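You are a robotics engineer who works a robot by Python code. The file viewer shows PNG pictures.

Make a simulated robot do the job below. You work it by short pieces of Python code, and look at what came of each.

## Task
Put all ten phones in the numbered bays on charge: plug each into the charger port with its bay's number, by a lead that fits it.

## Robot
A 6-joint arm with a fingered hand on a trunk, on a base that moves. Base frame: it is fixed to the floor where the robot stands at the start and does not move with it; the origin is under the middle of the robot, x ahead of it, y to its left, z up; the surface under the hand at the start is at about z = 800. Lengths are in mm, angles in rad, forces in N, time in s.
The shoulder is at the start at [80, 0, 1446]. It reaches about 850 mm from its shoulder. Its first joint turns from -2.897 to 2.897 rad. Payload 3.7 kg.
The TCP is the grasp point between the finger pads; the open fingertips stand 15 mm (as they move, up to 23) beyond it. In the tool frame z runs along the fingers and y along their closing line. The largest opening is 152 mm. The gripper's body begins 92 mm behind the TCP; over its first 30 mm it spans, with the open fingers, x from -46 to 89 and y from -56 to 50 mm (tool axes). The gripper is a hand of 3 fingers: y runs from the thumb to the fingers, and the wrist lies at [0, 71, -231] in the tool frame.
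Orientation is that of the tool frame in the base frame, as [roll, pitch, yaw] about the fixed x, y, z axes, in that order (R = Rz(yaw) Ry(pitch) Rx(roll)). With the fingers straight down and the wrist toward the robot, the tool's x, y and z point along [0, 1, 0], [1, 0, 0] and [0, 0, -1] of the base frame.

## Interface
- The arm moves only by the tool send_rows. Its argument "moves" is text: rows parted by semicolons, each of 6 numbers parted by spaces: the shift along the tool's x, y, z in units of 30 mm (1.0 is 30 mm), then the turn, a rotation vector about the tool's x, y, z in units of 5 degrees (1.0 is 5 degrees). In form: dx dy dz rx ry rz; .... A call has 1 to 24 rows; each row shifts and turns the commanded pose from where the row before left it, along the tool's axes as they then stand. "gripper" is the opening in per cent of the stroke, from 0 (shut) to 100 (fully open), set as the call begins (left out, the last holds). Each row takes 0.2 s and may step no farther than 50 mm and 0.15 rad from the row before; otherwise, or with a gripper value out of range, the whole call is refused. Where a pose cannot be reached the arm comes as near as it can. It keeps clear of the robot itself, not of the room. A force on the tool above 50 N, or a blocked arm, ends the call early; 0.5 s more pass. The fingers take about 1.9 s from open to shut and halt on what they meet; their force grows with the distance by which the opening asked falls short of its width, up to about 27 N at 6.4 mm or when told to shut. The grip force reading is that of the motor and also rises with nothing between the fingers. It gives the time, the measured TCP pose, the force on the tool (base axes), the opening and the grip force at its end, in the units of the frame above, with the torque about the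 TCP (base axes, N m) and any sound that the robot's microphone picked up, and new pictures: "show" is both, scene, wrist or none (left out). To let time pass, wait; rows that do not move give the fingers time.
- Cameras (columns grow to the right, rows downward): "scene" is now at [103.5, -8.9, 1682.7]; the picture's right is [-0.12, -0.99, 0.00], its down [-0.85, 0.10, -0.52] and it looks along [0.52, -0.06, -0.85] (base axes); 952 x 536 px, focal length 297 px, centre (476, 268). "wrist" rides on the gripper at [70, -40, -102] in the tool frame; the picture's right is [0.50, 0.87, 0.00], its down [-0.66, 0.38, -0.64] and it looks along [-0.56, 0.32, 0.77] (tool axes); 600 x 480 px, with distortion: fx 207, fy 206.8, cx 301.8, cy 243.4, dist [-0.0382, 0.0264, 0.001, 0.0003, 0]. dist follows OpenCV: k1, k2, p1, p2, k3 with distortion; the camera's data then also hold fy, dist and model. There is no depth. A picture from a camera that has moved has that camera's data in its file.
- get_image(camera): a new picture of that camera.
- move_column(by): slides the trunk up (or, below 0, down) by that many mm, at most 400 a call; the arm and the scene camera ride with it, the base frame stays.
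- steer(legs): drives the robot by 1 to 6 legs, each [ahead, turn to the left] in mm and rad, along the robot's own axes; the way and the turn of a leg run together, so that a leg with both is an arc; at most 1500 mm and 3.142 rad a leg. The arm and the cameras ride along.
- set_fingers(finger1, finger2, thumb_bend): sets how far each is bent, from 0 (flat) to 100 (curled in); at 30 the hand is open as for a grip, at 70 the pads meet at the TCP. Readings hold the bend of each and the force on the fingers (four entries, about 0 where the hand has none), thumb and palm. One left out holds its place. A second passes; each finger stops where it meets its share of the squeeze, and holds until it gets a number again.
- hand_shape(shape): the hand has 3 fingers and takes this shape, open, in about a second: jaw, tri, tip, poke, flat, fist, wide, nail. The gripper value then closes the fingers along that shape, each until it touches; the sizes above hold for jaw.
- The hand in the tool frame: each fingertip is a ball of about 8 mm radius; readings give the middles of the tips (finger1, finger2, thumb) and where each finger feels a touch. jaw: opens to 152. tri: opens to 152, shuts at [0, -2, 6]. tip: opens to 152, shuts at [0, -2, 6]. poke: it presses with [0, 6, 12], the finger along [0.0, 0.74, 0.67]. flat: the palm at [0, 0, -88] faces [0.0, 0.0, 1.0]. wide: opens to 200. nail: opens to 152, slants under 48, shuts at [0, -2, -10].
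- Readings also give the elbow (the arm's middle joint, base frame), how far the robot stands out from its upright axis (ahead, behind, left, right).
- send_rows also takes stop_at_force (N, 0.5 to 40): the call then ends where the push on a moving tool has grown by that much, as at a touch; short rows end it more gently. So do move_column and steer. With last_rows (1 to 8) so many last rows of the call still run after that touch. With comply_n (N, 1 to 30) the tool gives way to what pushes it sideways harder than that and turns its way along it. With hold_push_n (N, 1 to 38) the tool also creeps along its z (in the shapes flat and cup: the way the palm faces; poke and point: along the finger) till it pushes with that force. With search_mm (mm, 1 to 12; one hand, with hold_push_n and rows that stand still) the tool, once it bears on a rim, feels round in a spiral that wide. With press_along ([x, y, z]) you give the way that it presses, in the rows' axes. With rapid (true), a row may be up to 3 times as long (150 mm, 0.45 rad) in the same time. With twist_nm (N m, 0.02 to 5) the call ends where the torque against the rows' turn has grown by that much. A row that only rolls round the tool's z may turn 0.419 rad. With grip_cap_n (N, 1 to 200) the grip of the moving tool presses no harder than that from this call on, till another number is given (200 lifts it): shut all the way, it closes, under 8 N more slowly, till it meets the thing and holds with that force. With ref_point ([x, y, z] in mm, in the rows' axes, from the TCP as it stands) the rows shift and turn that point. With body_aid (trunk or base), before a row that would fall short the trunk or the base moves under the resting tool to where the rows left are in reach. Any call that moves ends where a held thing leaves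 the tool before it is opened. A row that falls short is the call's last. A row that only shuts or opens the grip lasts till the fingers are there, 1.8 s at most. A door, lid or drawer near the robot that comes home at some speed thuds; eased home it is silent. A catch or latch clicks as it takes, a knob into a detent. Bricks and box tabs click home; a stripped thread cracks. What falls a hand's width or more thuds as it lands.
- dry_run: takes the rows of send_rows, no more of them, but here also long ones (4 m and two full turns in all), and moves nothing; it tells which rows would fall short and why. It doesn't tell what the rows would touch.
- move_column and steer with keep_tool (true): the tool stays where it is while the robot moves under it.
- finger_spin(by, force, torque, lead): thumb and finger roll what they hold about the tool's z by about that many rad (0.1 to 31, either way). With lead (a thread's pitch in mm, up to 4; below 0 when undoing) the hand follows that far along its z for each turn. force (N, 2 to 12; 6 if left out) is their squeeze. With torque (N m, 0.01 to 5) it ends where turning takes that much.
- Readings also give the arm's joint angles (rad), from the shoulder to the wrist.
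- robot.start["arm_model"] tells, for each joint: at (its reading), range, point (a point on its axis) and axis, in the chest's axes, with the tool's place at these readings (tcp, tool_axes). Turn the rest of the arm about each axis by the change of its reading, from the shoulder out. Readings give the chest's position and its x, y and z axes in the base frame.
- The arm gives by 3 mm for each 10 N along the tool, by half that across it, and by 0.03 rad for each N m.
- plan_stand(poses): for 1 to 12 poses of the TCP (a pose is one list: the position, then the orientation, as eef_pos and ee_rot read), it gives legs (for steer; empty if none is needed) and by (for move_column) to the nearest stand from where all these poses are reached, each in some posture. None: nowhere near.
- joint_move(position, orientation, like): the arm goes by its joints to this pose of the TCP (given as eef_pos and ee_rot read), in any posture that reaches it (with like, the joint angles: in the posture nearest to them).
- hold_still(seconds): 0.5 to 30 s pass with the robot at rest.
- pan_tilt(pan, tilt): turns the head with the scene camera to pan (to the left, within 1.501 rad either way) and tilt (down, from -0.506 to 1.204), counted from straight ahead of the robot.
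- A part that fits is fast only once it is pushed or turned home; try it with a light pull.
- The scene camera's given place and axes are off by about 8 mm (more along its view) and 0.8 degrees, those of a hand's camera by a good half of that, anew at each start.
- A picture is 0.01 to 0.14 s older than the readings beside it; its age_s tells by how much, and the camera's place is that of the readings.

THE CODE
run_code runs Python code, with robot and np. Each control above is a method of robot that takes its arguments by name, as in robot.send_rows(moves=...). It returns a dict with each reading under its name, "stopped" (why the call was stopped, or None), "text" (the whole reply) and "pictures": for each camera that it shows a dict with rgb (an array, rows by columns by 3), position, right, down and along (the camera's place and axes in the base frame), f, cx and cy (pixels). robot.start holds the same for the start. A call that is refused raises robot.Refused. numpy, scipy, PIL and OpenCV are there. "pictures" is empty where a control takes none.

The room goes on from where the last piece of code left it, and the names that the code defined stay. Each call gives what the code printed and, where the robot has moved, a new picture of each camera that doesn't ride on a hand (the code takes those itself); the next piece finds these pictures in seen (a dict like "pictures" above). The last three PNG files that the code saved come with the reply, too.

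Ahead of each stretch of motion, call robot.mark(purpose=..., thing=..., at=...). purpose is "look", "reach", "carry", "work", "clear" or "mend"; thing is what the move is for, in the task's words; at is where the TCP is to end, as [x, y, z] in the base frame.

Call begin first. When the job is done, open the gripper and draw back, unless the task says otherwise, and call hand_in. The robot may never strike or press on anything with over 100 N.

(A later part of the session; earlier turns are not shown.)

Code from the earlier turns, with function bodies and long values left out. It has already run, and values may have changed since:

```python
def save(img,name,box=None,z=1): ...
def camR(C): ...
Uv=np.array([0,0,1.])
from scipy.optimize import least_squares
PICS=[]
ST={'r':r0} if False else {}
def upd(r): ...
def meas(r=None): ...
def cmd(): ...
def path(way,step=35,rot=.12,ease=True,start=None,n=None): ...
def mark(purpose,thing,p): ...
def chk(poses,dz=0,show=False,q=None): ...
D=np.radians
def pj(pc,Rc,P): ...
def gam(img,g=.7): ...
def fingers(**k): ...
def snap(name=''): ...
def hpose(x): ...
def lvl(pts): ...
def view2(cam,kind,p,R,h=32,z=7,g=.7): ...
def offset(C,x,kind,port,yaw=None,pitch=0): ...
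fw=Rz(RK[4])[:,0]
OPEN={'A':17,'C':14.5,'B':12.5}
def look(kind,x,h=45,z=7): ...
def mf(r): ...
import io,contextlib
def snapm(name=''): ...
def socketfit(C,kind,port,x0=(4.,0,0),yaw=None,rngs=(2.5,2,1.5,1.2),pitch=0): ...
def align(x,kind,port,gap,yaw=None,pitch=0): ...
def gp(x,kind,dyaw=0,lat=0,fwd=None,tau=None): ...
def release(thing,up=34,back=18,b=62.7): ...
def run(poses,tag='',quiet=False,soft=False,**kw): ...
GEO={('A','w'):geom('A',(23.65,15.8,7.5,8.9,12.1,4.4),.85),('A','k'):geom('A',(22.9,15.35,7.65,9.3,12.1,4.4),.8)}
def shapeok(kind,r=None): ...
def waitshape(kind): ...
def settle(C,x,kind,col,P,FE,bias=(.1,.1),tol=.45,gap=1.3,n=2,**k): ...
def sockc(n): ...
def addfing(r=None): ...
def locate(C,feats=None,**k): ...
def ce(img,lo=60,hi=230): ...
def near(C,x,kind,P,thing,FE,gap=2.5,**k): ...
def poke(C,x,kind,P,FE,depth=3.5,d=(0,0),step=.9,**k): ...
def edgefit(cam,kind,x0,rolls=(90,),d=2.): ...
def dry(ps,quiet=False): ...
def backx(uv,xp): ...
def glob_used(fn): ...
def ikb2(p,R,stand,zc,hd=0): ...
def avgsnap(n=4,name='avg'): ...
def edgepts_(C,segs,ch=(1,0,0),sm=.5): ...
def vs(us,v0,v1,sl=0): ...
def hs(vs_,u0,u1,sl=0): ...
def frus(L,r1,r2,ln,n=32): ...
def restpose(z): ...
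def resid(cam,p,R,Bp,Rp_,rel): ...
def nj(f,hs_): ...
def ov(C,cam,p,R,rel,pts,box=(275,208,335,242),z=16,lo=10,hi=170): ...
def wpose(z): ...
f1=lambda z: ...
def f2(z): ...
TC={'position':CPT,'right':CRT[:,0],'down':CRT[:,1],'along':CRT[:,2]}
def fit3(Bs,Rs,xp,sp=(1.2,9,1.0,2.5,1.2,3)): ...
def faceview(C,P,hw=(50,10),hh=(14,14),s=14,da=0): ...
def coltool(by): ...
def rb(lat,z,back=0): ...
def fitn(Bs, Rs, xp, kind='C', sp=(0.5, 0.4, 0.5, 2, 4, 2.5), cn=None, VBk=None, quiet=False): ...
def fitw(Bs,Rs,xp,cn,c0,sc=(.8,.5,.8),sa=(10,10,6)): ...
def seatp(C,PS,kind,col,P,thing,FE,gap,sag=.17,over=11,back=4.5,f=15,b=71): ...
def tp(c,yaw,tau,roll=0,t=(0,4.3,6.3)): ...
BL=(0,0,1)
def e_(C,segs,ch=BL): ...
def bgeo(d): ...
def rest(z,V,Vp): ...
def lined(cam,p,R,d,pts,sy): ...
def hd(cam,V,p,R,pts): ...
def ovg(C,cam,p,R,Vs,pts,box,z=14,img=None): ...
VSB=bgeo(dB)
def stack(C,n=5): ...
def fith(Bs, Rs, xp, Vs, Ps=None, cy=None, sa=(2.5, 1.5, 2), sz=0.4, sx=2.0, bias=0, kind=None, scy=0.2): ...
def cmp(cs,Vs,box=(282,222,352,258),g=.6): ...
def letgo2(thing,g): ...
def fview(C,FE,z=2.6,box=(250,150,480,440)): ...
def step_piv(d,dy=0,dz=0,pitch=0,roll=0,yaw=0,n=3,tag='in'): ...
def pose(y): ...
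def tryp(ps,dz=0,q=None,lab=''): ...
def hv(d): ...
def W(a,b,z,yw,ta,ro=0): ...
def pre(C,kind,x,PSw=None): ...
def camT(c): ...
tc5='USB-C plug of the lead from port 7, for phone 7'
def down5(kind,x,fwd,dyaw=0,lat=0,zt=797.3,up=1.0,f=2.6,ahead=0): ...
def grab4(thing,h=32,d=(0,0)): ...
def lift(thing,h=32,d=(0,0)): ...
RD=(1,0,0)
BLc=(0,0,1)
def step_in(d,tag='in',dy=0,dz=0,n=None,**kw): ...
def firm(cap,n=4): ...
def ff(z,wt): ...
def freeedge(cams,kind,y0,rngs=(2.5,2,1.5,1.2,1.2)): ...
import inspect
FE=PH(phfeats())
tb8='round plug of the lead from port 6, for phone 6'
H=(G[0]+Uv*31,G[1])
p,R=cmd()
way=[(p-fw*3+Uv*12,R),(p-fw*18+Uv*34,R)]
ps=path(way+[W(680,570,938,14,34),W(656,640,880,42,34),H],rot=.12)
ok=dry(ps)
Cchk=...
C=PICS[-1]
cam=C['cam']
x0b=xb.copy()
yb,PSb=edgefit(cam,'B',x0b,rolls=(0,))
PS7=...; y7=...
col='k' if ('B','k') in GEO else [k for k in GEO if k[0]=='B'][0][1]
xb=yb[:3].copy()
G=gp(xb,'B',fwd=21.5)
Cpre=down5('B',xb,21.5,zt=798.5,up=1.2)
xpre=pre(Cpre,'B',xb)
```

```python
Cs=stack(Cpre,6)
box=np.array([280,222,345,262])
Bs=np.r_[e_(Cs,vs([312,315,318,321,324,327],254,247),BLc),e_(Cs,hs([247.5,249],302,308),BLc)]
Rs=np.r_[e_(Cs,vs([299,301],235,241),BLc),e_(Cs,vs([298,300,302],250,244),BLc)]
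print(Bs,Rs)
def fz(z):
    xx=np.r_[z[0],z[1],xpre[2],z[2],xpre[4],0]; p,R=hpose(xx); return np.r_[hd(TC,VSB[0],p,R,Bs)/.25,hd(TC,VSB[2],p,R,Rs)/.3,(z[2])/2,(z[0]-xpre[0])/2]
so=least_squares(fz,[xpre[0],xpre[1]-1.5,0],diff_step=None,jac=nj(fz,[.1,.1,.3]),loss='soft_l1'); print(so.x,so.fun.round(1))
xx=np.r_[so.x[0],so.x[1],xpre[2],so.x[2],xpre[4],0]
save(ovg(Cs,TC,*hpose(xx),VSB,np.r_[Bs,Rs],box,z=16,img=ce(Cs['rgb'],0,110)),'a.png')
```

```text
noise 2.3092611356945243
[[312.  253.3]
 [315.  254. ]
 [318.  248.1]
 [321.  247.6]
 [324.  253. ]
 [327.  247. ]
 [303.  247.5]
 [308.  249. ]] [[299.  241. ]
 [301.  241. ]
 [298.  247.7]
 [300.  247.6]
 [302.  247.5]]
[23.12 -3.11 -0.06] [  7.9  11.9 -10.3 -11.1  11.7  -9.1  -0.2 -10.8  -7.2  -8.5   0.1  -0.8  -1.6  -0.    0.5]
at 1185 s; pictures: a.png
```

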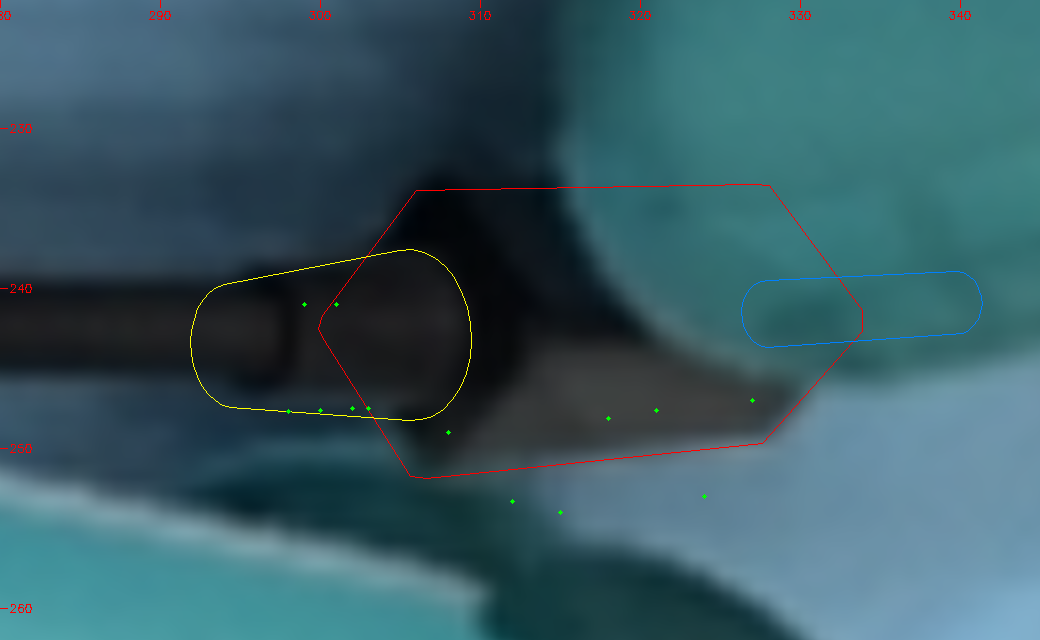

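```python
print(BL,BLc,RD)
Bs=np.r_[e_(Cs,vs([315,318,321,324,327],254,247),BL),e_(Cs,hs([247.5],302,308),BL)]
Rs=np.r_[e_(Cs,vs([299,301],235,241),BL),e_(Cs,vs([298,300,302],250,244),BL)]
print(Bs,Rs)
so=least_squares(fz,[xpre[0],xpre[1]-1.5,0],diff_step=None,jac=nj(fz,[.1,.1,.3]),loss='soft_l1'); print(so.x,so.fun.round(1))
xx=np.r_[so.x[0],so.x[1],xpre[2],so.x[2],xpre[4],0]
save(ovg(Cs,TC,*hpose(xx),VSB,np.r_[Bs,Rs],box,z=16,img=ce(Cs['rgb'],0,110)),'a.png')
```

```text
(0, 0, 1) (0, 0, 1) (1, 0, 0)
[[315.  254. ]
 [318.  248.1]
 [321.  247.6]
 [324.  253. ]
 [327.  247. ]
 [303.  247.5]] [[299.  241. ]
 [301.  241. ]
 [298.  247.7]
 [300.  247.6]
 [302.  247.5]]
[22.98 -2.8   0.62] [ 12.6  -9.5 -10.2  12.6  -8.7  -0.2  -7.4  -8.7  -0.   -0.7  -1.5   0.3   0.4]
at 1185 s; pictures: a.png
```

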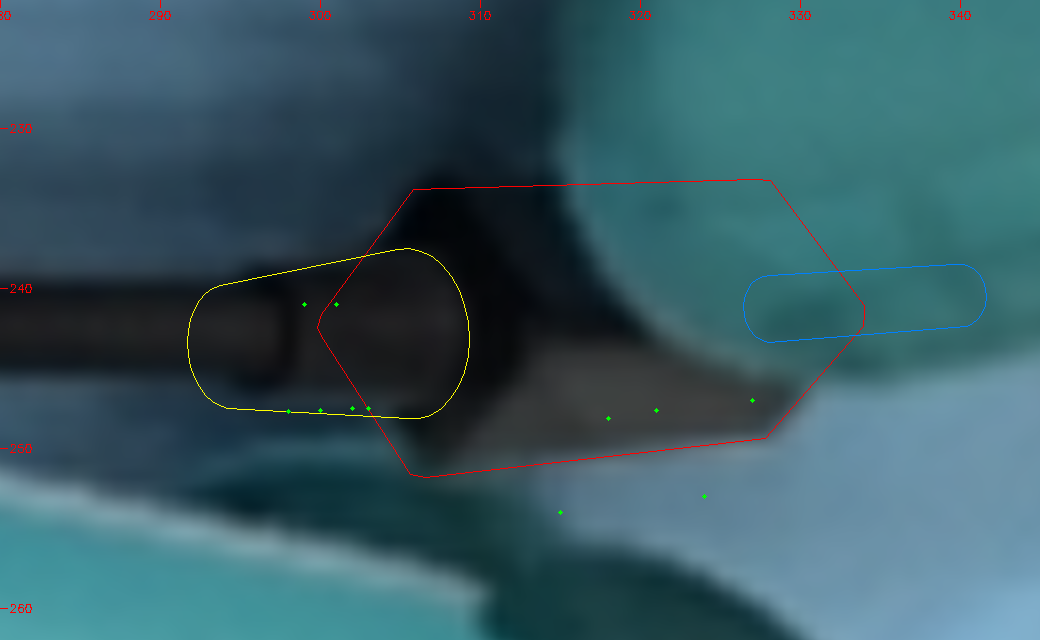

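```python
NB=(0,0,-1)
Bs=np.r_[e_(Cs,vs([315,318,321,324,327],254,247),NB),e_(Cs,hs([247.8],301,308),NB)]
Rs=np.r_[e_(Cs,vs([299,301],235,241),NB),e_(Cs,vs([298,300,302],250,244),NB)]
print(Bs,Rs)
so=least_squares(fz,[xpre[0],xpre[1]-1.5,0],diff_step=None,jac=nj(fz,[.1,.1,.3]),loss='soft_l1'); print(so.x,so.fun.round(1))
xx=np.r_[so.x[0],so.x[1],xpre[2],so.x[2],xpre[4],0]
save(ovg(Cs,TC,*hpose(xx),VSB,np.r_[Bs,Rs],box,z=16,img=ce(Cs['rgb'],0,110)),'a.png')
print([ (i,c.get('name')) for i,c in enumerate(PICS)][-3:], list(PICS[-1]))
```

```text
[[315.  250.5]
 [318.  250.4]
 [321.  249.8]
 [324.  249.5]
 [327.  249.4]
 [304.6 247.8]] [[299.  238.5]
 [301.  238.3]
 [298.  249.3]
 [300.  249.3]
 [302.  249.2]]
[23.95 -1.96  3.61] [-1.4  0.  -0.5  0.1  1.6 -1.1  3.5  2.6  3.3  3.2  2.8  1.8  0.9]
[(620, 'avg'), (621, 'avg'), (622, 'avg')] ['position', 'right', 'down', 'along', 'f', 'cx', 'cy', 'fy', 'dist', 'model', 'age_s', 'rgb', 'r', 'name', 'cmd', 'rgbs']
at 1185 s; pictures: a.png
```

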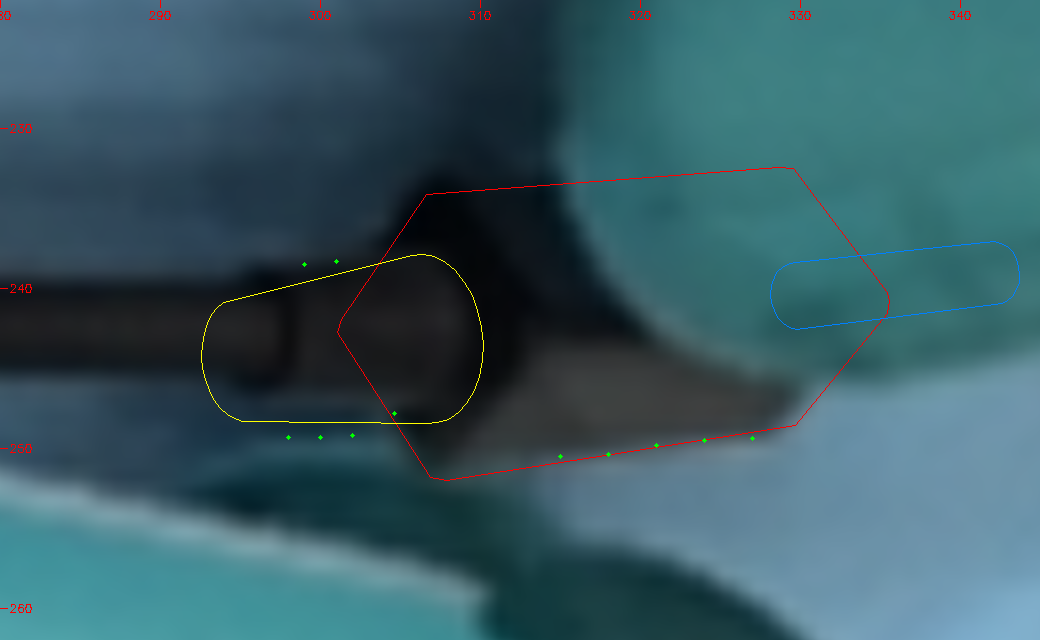

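```python
r=fingers(finger1=100,finger2=100)
print(lvl(r['fingertips'][:2]),lvl([q for q in r['touch'][:2] if q is not None]),mf(r))
C=snapm('closed'); Cs=stack(C,4)
xx=xpre.copy(); xx[1]=-.3
save(ovg(Cs,TC,*hpose(xx),VSB,[],box,z=16,img=ce(Cs['rgb'],0,110)),'a.png')
```

```text
fingers None [73.0, 72.0, 100.0] [(11.8, -10.0), (13.4, -10.0), (-29.1, -39.5)] [13.7, 13.2, 0.1, 0.1, 0.0, 0.1]
[array([ 0. , 10.3, 11.6]), array([  0.9, -11.5,  12.1])] [array([5.3, 4.4, 5.7]), array([ 5. , -4.9,  6.2])] [-0.38  0.05  0.65]
noise 4.74216646930654
at 1186 s; pictures: scene, a.png
```

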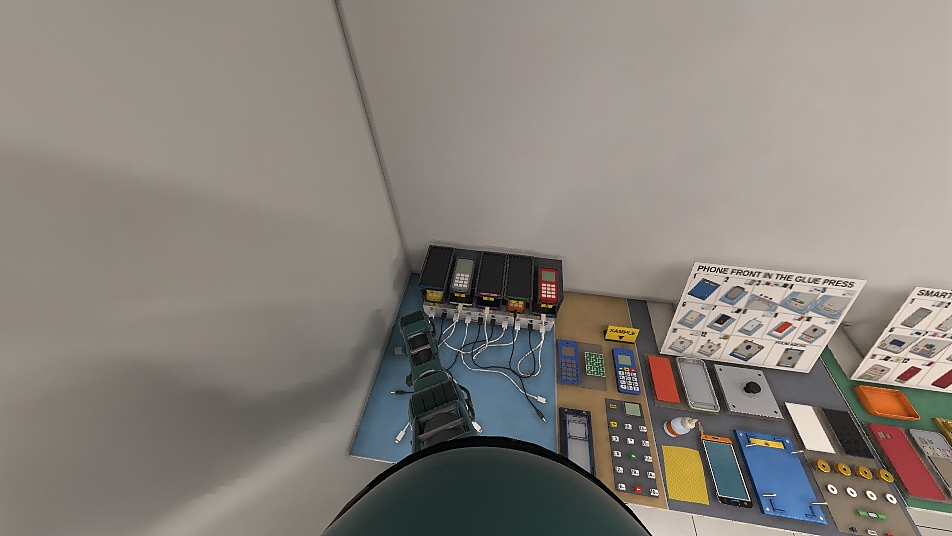

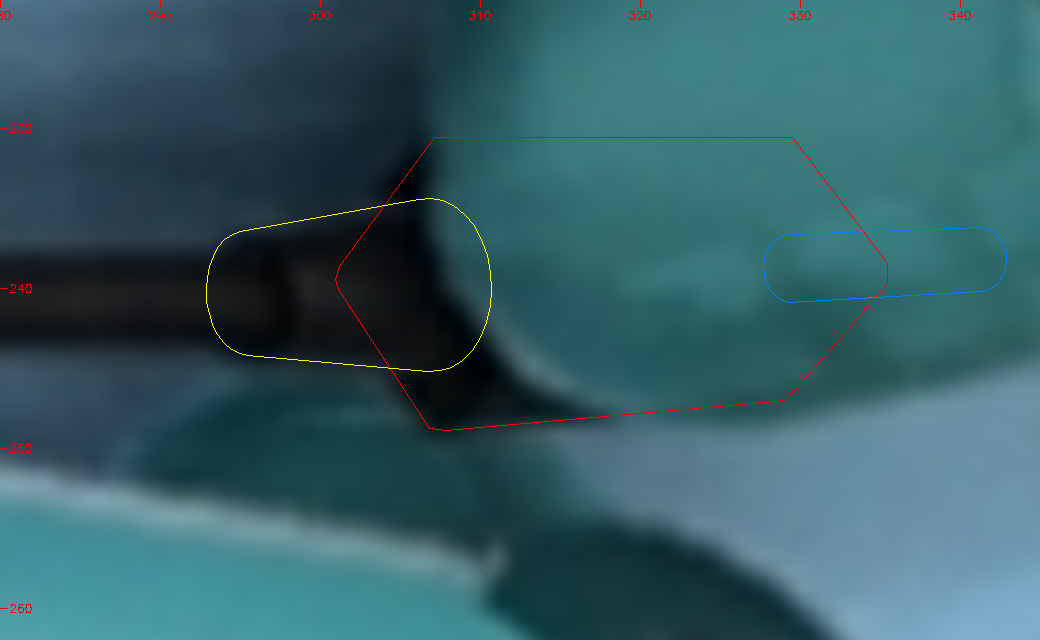

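```python
Cc=Cs
C=lift(tb8,d=(-3,-6)); Cs=stack(C,6)
save(np.vstack([ovg(c,TC,*hpose(xx),VSB,[],np.array([275,225,335,258]),z=16,img=ce(c['rgb'],0,130)) for c in (Cc,Cs)]),'a.png')
save(gam(Cs['rgb'],.8),'b.png',z=2)
```

```text
lift t 1187.5 stop None p [639.22 642.93 831.  ] err [-0.43  0.15  4.5 ] rerr [-0.01  0.07  0.08] F [ 0.35 -0.53  0.1 ] ff [13.3, 13.3, 0.0, 0.0, 0.1, 0.0] zc 1450.4
[array([ 0. , 10.3, 11.6]), array([  0.9, -11.5,  12.1])] [array([5.4, 4.2, 6.4]), array([ 6. , -5.2,  6.9])]
noise 1.9121610621094924
at 1187 s; pictures: scene, a.png, b.png
```

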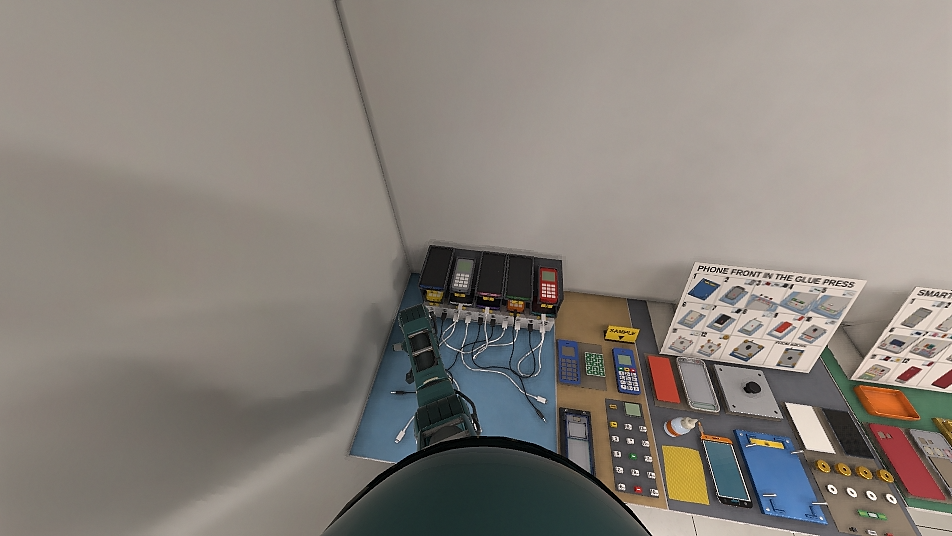

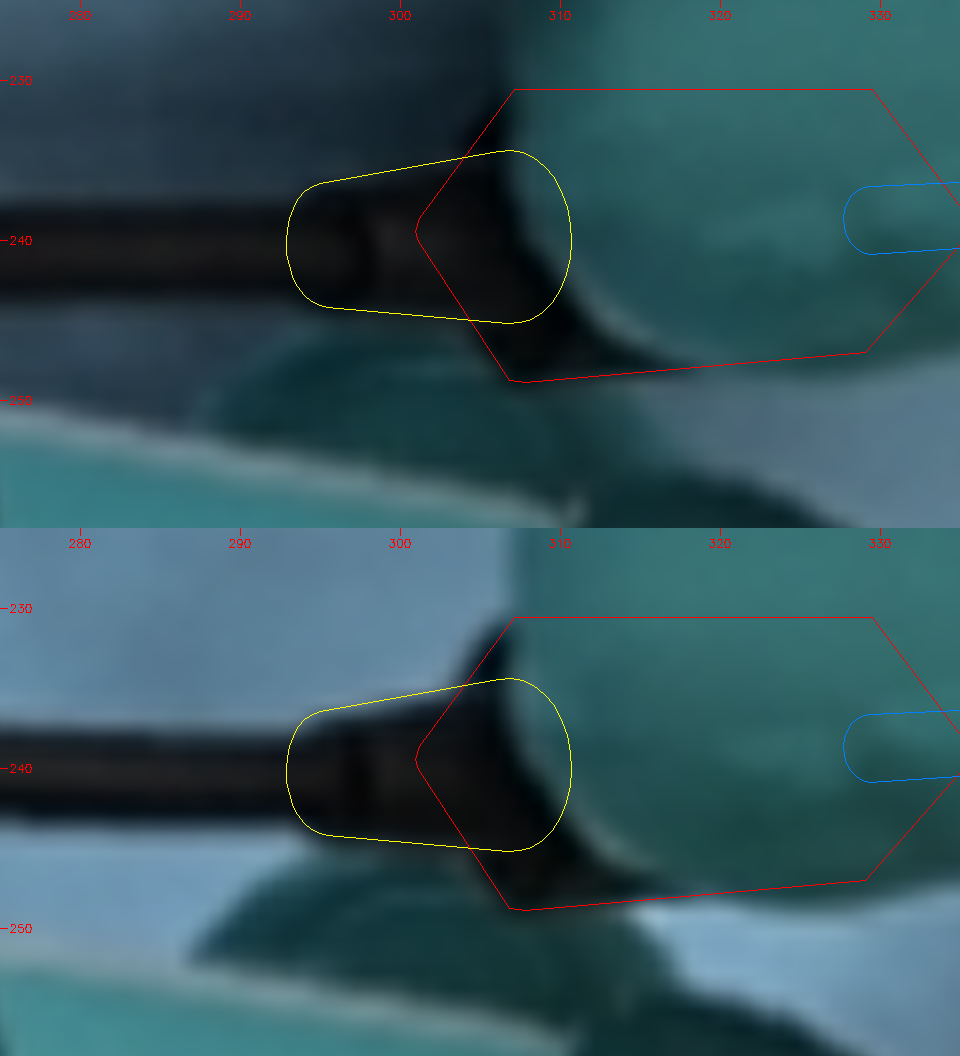

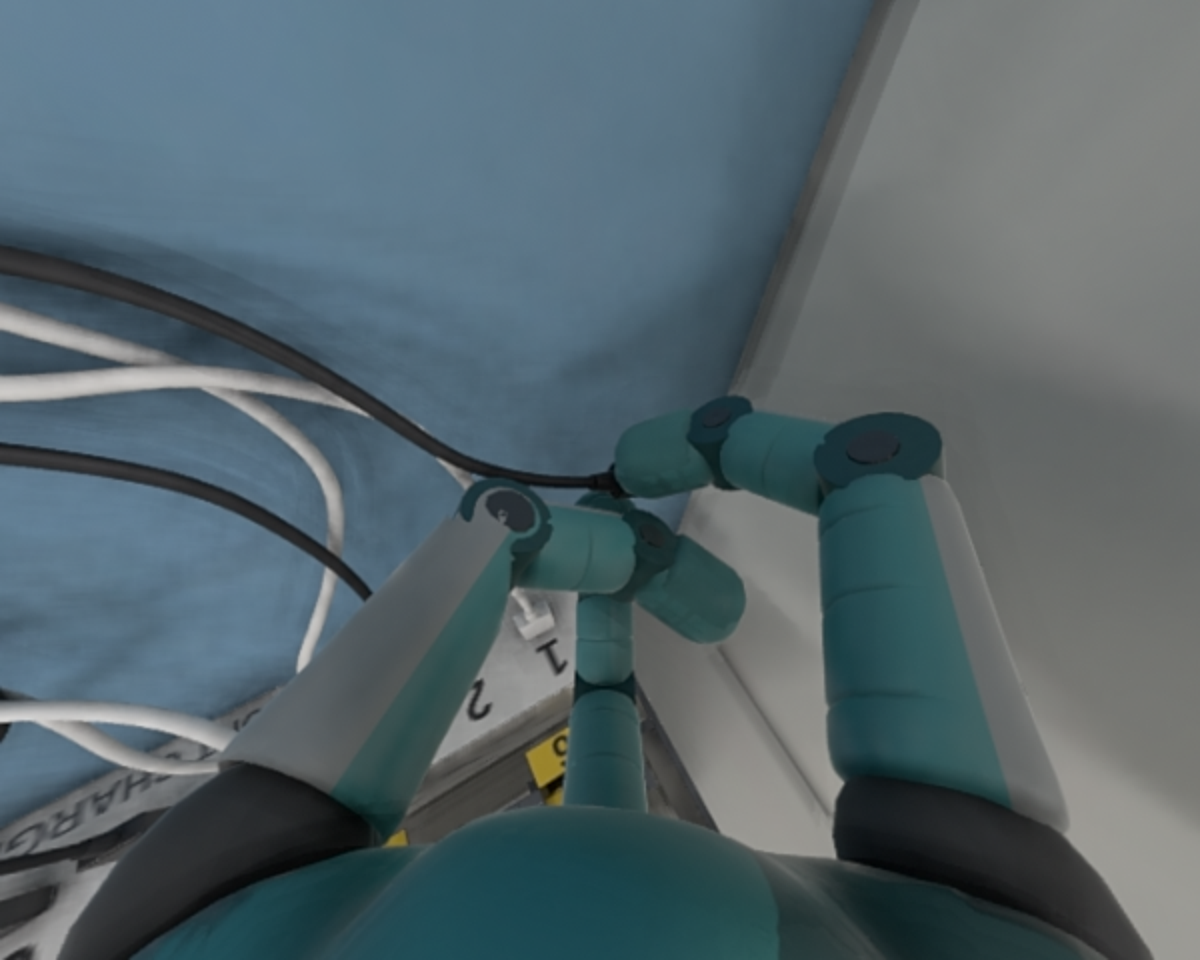

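```python
Cs=stack(C,10)
Bs=np.r_[e_(Cs,vs([315.5,317],251,246),NB),e_(Cs,hs([232.5,233.7],300,307),NB),e_(Cs,vs([308,310],253,247),(0,-1,0)),e_(Cs,hs([247.3],301,308),(0,-1,0))]
Rs=np.r_[e_(Cs,vs([296,298,300,302],233,240),NB),e_(Cs,vs([295],248,243),NB)]
Ks=np.r_[e_(Cs,vs([280,284,288,291],234,241),NB),e_(Cs,vs([280,284,288,291],247,241),NB)]
print(Bs,Rs,Ks)
xp0=np.array([22.5,-.4,6.4,0.5,-3.96,0])
x=fith(Bs,Rs,xp0,VSB,sa=(2,2,3))
save(ovg(Cs,TC,*hpose(x),VSB,np.r_[Bs,Rs,Ks],np.array([275,225,335,258]),z=16,img=ce(Cs['rgb'],0,130)),'a.png')
p_,R_=hpose(x); print(pj(TC['position'],camR(TC),np.array([p_-R_[:,0]*s for s in (21,25,29,33,37)])))
```

```text
noise 1.2208507665421737
[[315.5 248.4]
 [317.  248.5]
 [304.7 232.5]
 [304.1 233.7]
 [308.  249. ]
 [310.  248.5]
 [305.5 247.3]] [[296.  236.6]
 [298.  236.5]
 [300.  235.9]
 [302.  235.6]
 [295.  244.3]] [[280.  237.5]
 [284.  237.6]
 [288.  237.7]
 [291.  237.7]
 [280.  243.6]
 [284.  243.7]
 [288.  243.7]
 [291.  243.7]]
[21.44 -0.35  6.37  0.2  -3.94 -4.22 -0.16] tip [35.4  -0.31  5.41] [0.36 0.84 0.77] was [36.47 -0.28  5.43] [ 0.1  0.3  0.2  0.1 -0.  -0.3 -0.2 -0.  -0.3 -0.  -0.1 -0.2] [ 0.5  0.   0.3 -0.2  0.  -1.4 -1.1]
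[[306.15 240.09]
 [301.22 240.34]
 [296.06 240.6 ]
 [290.65 240.87]
 [284.97 241.16]]
at 1187 s; pictures: a.png
```

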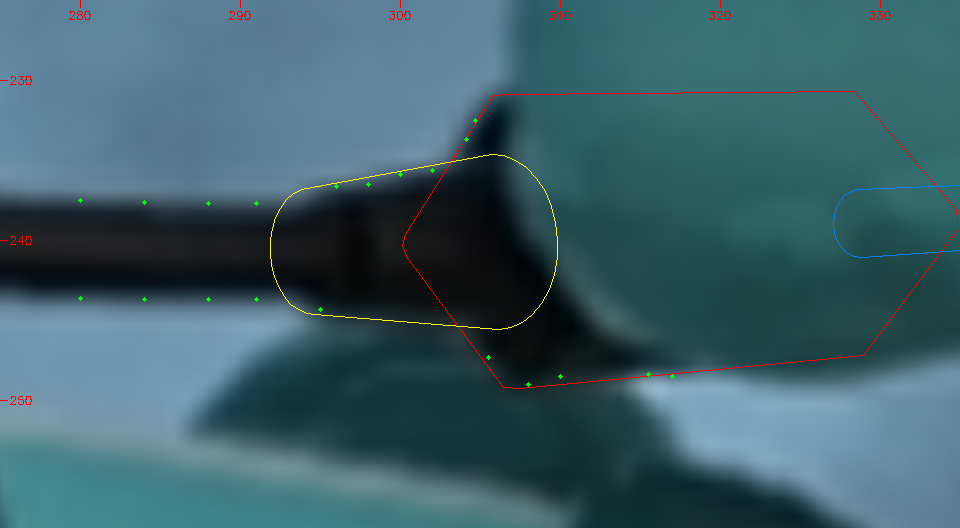

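```python
x[5]=0; xl=x.copy(); Cl=Cs; P=sockc(6)
T=align(x,'B',P,14); print(T[0],P)
ps=path([W(640,622,866,36,34),W(665,598,896,10,36),T],step=28,rot=.12)
print(len(ps),chk(ps)[:2])
if dry(ps):
    mark('carry',tb8,T[0]); r=run(ps,'carry'); addfing(r)
    print(r['bend'],lvl(r['fingertips'][:2]),lvl(r['touch'][:2]))
    C=snap('front6'); locate(C,FE); offset(C,x,'B',P)
    Cs=stack(C,6)
    save(np.vstack([ovg(c,TC,*hpose(x),VSB,[],np.array([275,225,335,258]),z=16,img=ce(c['rgb'],0,130)) for c in (Cl,Cs)]),'a.png'); save(gam(Cs['rgb'],.8),'b.png',z=2)
```

```text
[700.78 592.63 901.88] [749.72 591.72 909.7 ]
10 (np.float64(0.255), np.float64(0.0))
dry: ok
carry t 1189.7 stop None p [701.27 592.06 904.3 ] err [ 0.49 -0.56  2.42] rerr [-0.24  0.21 -0.16] F [-0.13  0.48  0.  ] ff [13.6, 13.5, 0.0, 0.1, 0.0, 0.0] zc 1450.4
[73.0, 72.0, 100.0] [array([ 0. , 10.3, 11.6]), array([  0.9, -11.5,  12.1])] [array([5.4, 4.1, 5.6]), array([ 5.5, -4.4,  6.6])]
locate2 [-0.79 -0.22  1.83 -0.05  0.13  0.02] sd [0.11 0.09 0.09] med 0.33 [('L1', 18), ('L2', 23), ('S2', 16), ('L3', 12), ('L4', 12), ('L5', 21), ('L6', 7), ('L8', 21), ('L9', 11), ('P2', 12), ('D3', 20), ('D1', 34), ('D2', 44)]
tip-port (fwd,left,up) [-15.13  -0.77   3.77] angle (roll,-pitch,yaw) [-0.21  0.25 -0.06]
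noise 5.543804673671855
at 1192 s; pictures: scene, a.png, b.png
```

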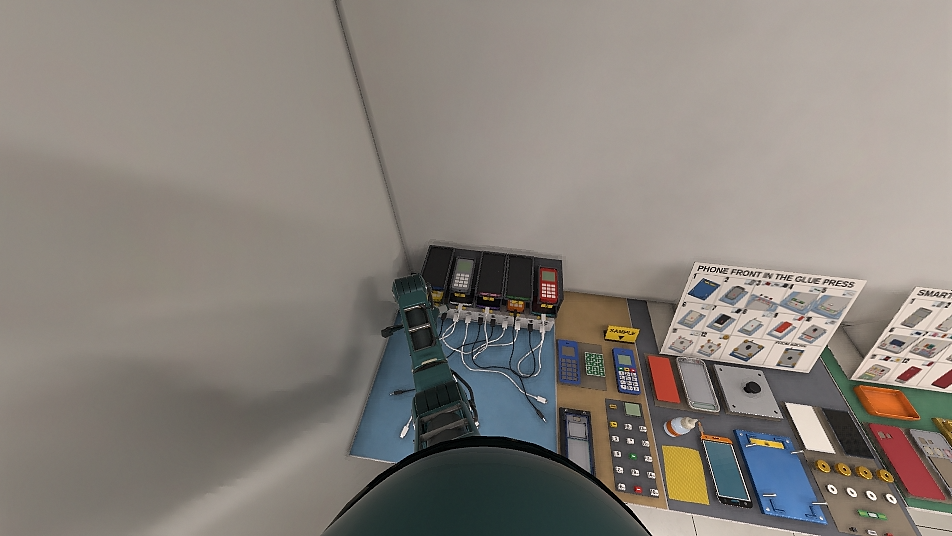

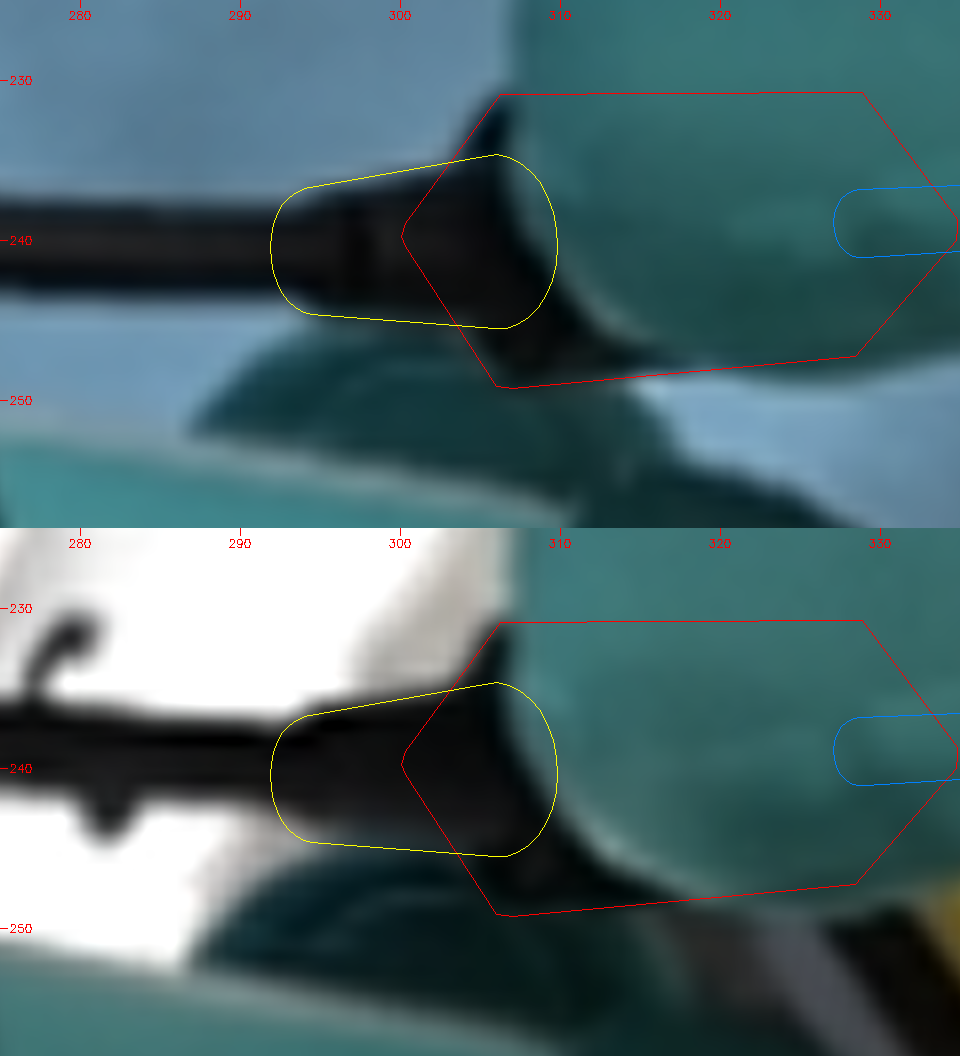

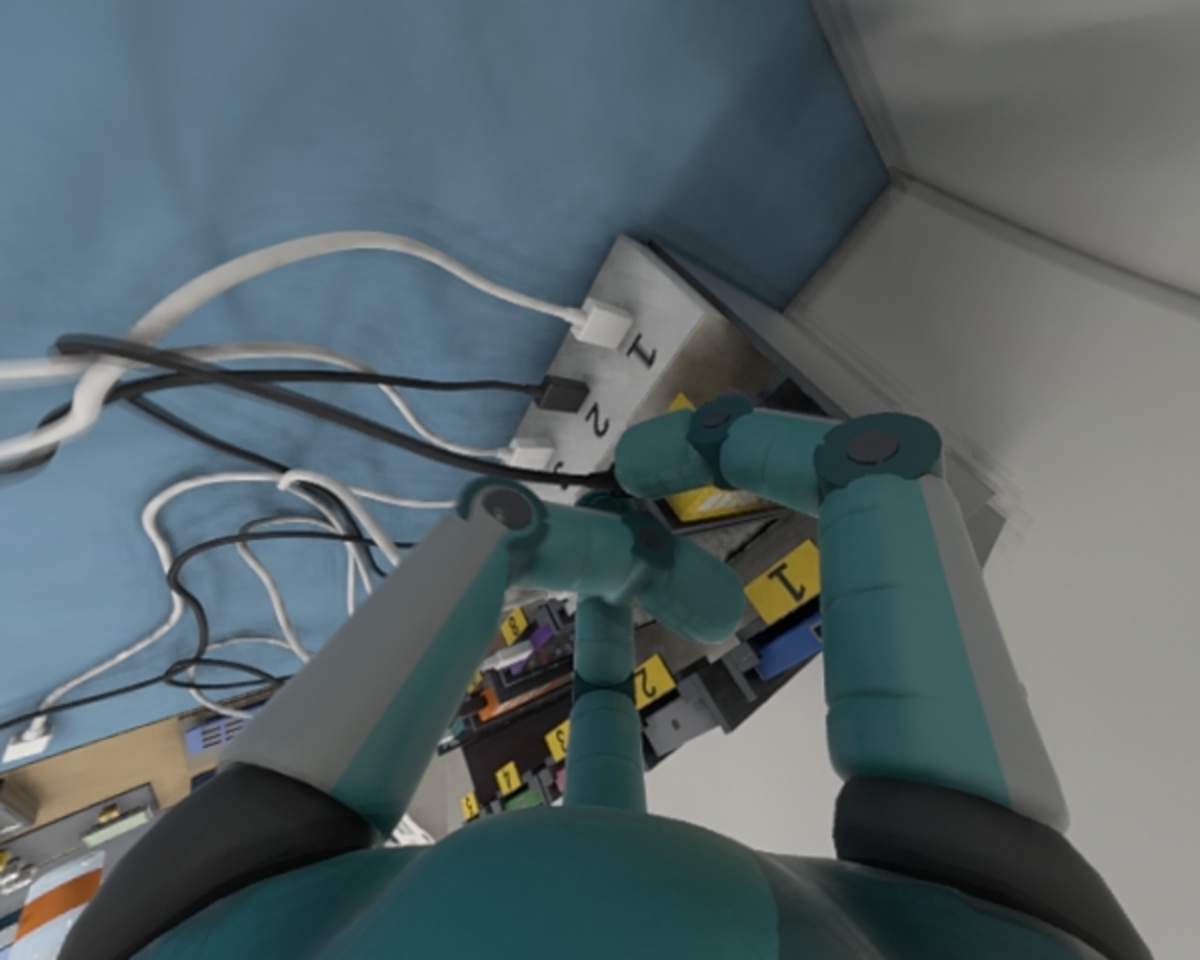

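```python
r=upd(robot.get_image(camera='wrist')) if False else None
C=snap('front6'); locate(C,FE); offset(C,x,'B',P); print(meas()[0])
Cs=stack(C,6)
Ks2=np.r_[e_(Cs,vs([284,288,291],234,241),NB),e_(Cs,vs([285,288,291],247,241),NB)]
Bs2=np.r_[e_(Cs,vs([318],251,246),NB),e_(Cs,hs([232.5,233.7],300,307),NB)]
Rs2=np.r_[e_(Cs,vs([296,298,300,302],233,240),NB),e_(Cs,vs([294],248,242),NB)]
print(Ks2,Bs2,Rs2)
save(np.vstack([ovg(c,TC,*hpose(x),VSB,np.r_[Ks2,Bs2,Rs2],np.array([275,225,335,258]),z=16,img=ce(c['rgb'],0,200)) for c in (Cl,Cs)]),'a.png'); save(gam(Cs['rgb'],.8),'b.png',z=2)
```

```text
locate2 [-0.61 -0.23  1.78 -0.07  0.13  0.03] sd [0.11 0.09 0.09] med 0.34 [('L1', 18), ('L2', 22), ('S2', 16), ('L3', 16), ('L4', 12), ('L5', 21), ('L6', 7), ('L8', 19), ('L9', 11), ('P2', 12), ('D3', 18), ('D1', 34), ('D2', 44)]
tip-port (fwd,left,up) [-14.89  -0.7    3.66] angle (roll,-pitch,yaw) [-0.22  0.25 -0.03]
[701.27 592.06 904.3 ]
noise 1.2013444183987143
[[284.  236.5]
 [288.  236.7]
 [291.  236.7]
 [285.  242.3]
 [288.  242.4]
 [291.  242.4]] [[318.  246.2]
 [304.6 232.5]
 [303.9 233.7]] [[296.  235.7]
 [298.  235.6]
 [300.  235.4]
 [302.  234.8]
 [294.  243.4]]
at 1192 s; pictures: a.png, b.png
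```

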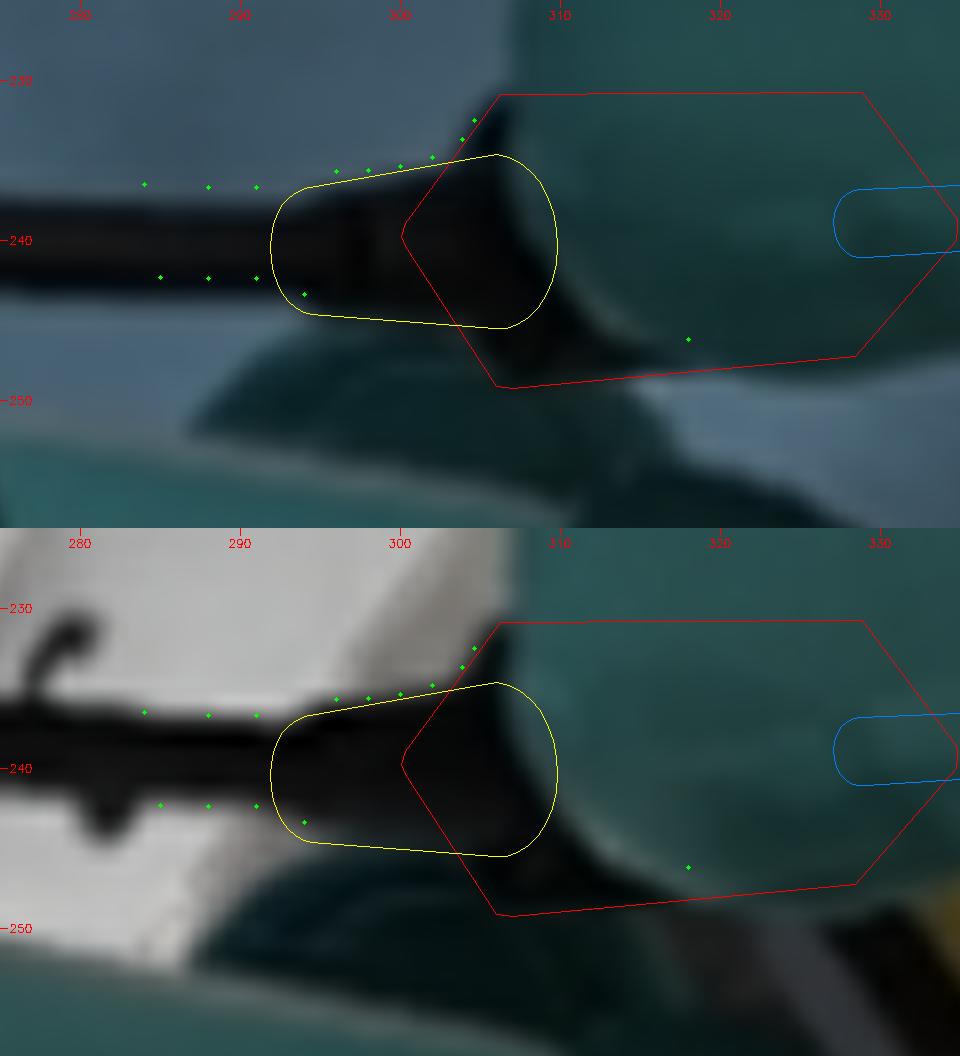

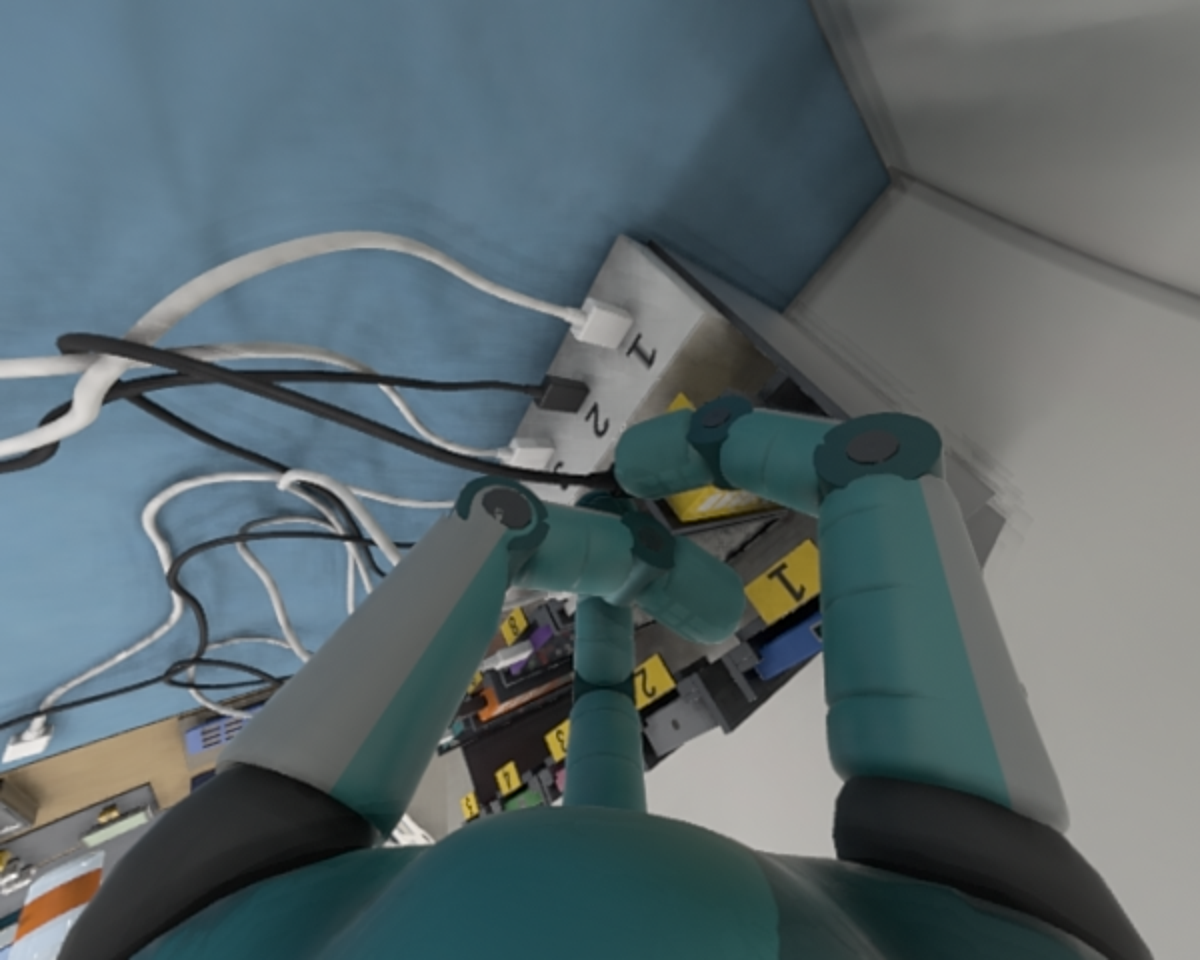

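```python
x=fith(Bs2[1:],Rs2,xl,VSB,sa=(.8,5,.3),sx=.4,sz=.2,bias=-.16,scy=.15)
p_,R_=hpose(x); print(pj(TC['position'],camR(TC),np.array([p_-R_[:,0]*s for s in (29,33,37)])))
offset(C,x,'B',P)
```

```text
[21.22 -0.41  6.99  0.15 -1.41 -0.01 -0.22] tip [35.22 -0.37  6.65] [0.25 0.44 0.84] was [35.4  -0.31  5.41] [ 0.1 -0.   0.  -0.1 -0.2  0.1 -0.1] [ 0.5 -0.   0.4 -0.1  0.5 -0.  -0.4]
[[295.18 239.76]
 [289.62 239.77]
 [283.79 239.78]]
tip-port (fwd,left,up) [-15.16  -0.76   4.89] angle (roll,-pitch,yaw) [-0.23 -2.28 -0.07]
at 1192 s; pictures: none, as the robot has not moved
```

```python
C=near(C,x,'B',P,tb8,FE)
C,ok=settle(C,x,'B','k',P,FE,n=1,gap=1.2,tol=.7); print(ok,mf(ST['r']))
C1=stack(C,3); cmp((Cs,C1),VSB)
```

```text
locate2 [-0.43  0.34 -0.    0.15  0.07 -0.02] sd [0.1  0.1  0.09] med 0.3 [('L1', 18), ('L2', 10), ('S2', 16), ('L3', 20), ('L4', 11), ('L5', 11), ('L8', 11), ('P2', 12), ('D3', 18), ('D1', 34), ('D2', 44)]
tip-port (fwd,left,up) [-3.08  0.98  0.63] angle (roll,-pitch,yaw) [ 0.37 -0.   -0.11]
locate2 [ 0.08 -0.25  0.09  0.06  0.09 -0.01] sd [0.1  0.1  0.08] med 0.34 [('L1', 17), ('L2', 9), ('S2', 16), ('L3', 22), ('L4', 11), ('L5', 11), ('L6', 5), ('L8', 11), ('P2', 12), ('D3', 14), ('D1', 34), ('D2', 44)]
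tip-port (fwd,left,up) [-0.68 -0.01  0.52] angle (roll,-pitch,yaw) [ 0.39  0.02 -0.12]
True [-1.53 -0.34  0.  ]
noise 1.9659756571708265
at 1195 s; pictures: scene, a.png
```

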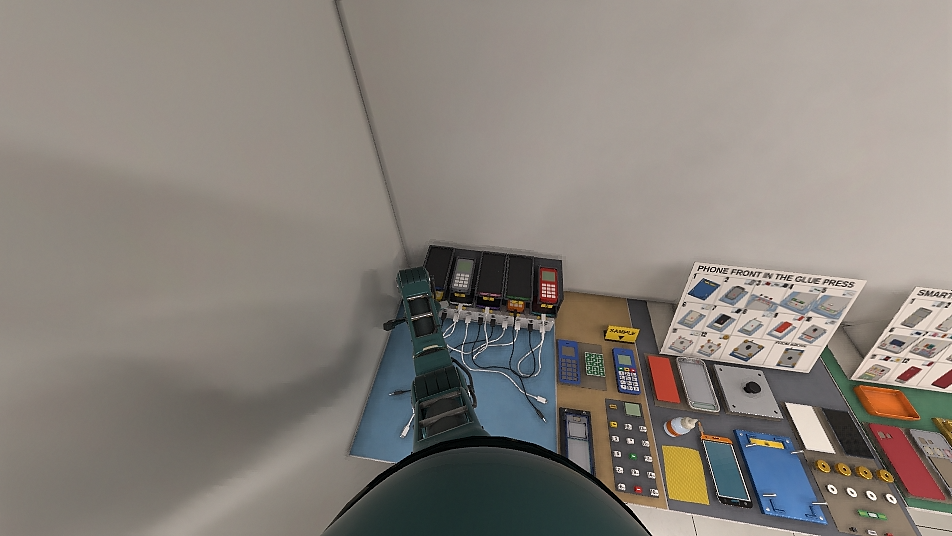

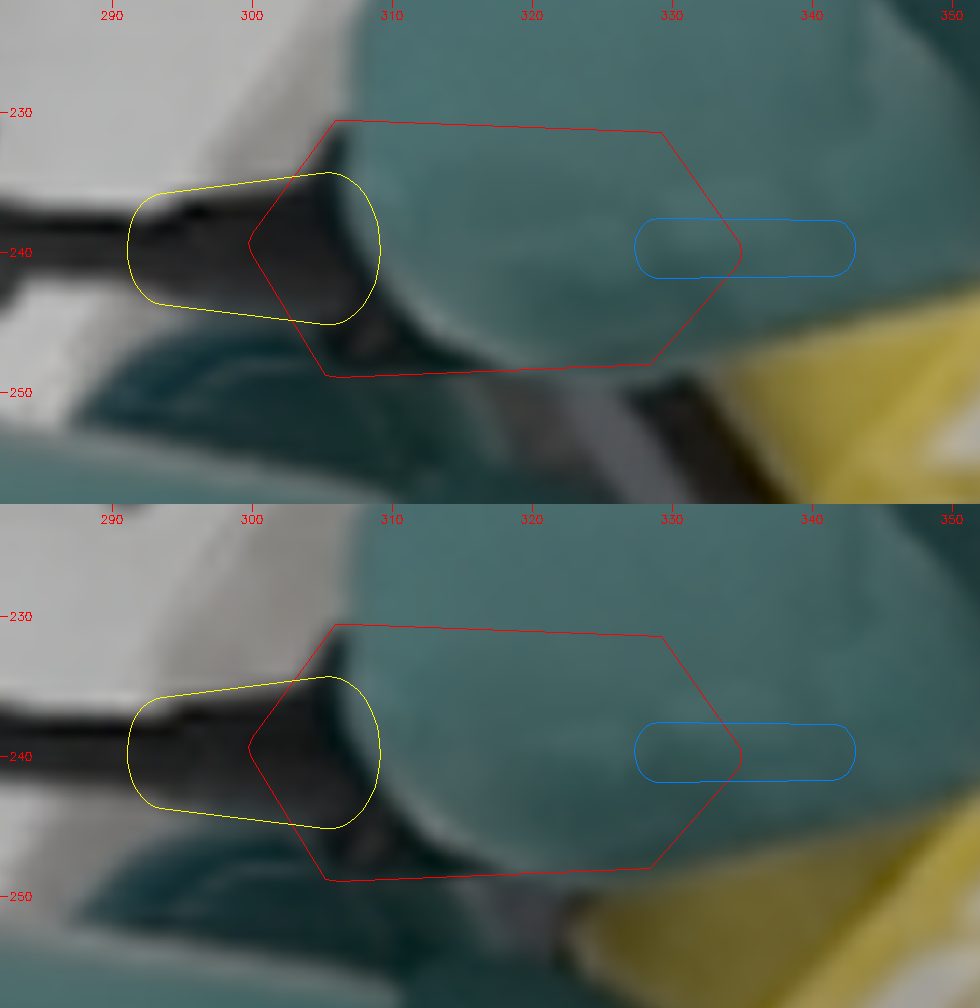

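```python
C=poke(C,x,'B',P,FE,depth=3.2,d=(0,-.3))
C2=stack(C,3); cmp((C1,C2),VSB)
```

```text
F [-2.34 -1.13 -0.07] T [ 0.03  0.03 -0.06] acts at y,z [-26. -11.]
None
locate2 [-0.25 -0.58  0.72  0.02  0.15  0.02] sd [0.09 0.09 0.07] med 0.35 [('L1', 18), ('S1', 7), ('S2', 11), ('L3', 22), ('L4', 11), ('L5', 5), ('L8', 11), ('P2', 12), ('D1', 34), ('D2', 44)]
tip-port (fwd,left,up) [ 3.21  0.81 -0.81] angle (roll,-pitch,yaw) [ 0.37 -0.01 -0.11]
touch [array([4.7, 3.8, 6.4]), array([ 5.9, -5.1,  6. ])] tips [array([ 1.5, 10.8, 12. ]), array([  0.9, -11.5,  12.1])] [13.5, 14.2]
noise 2.817305460661443
at 1197 s; pictures: scene, a.png
```

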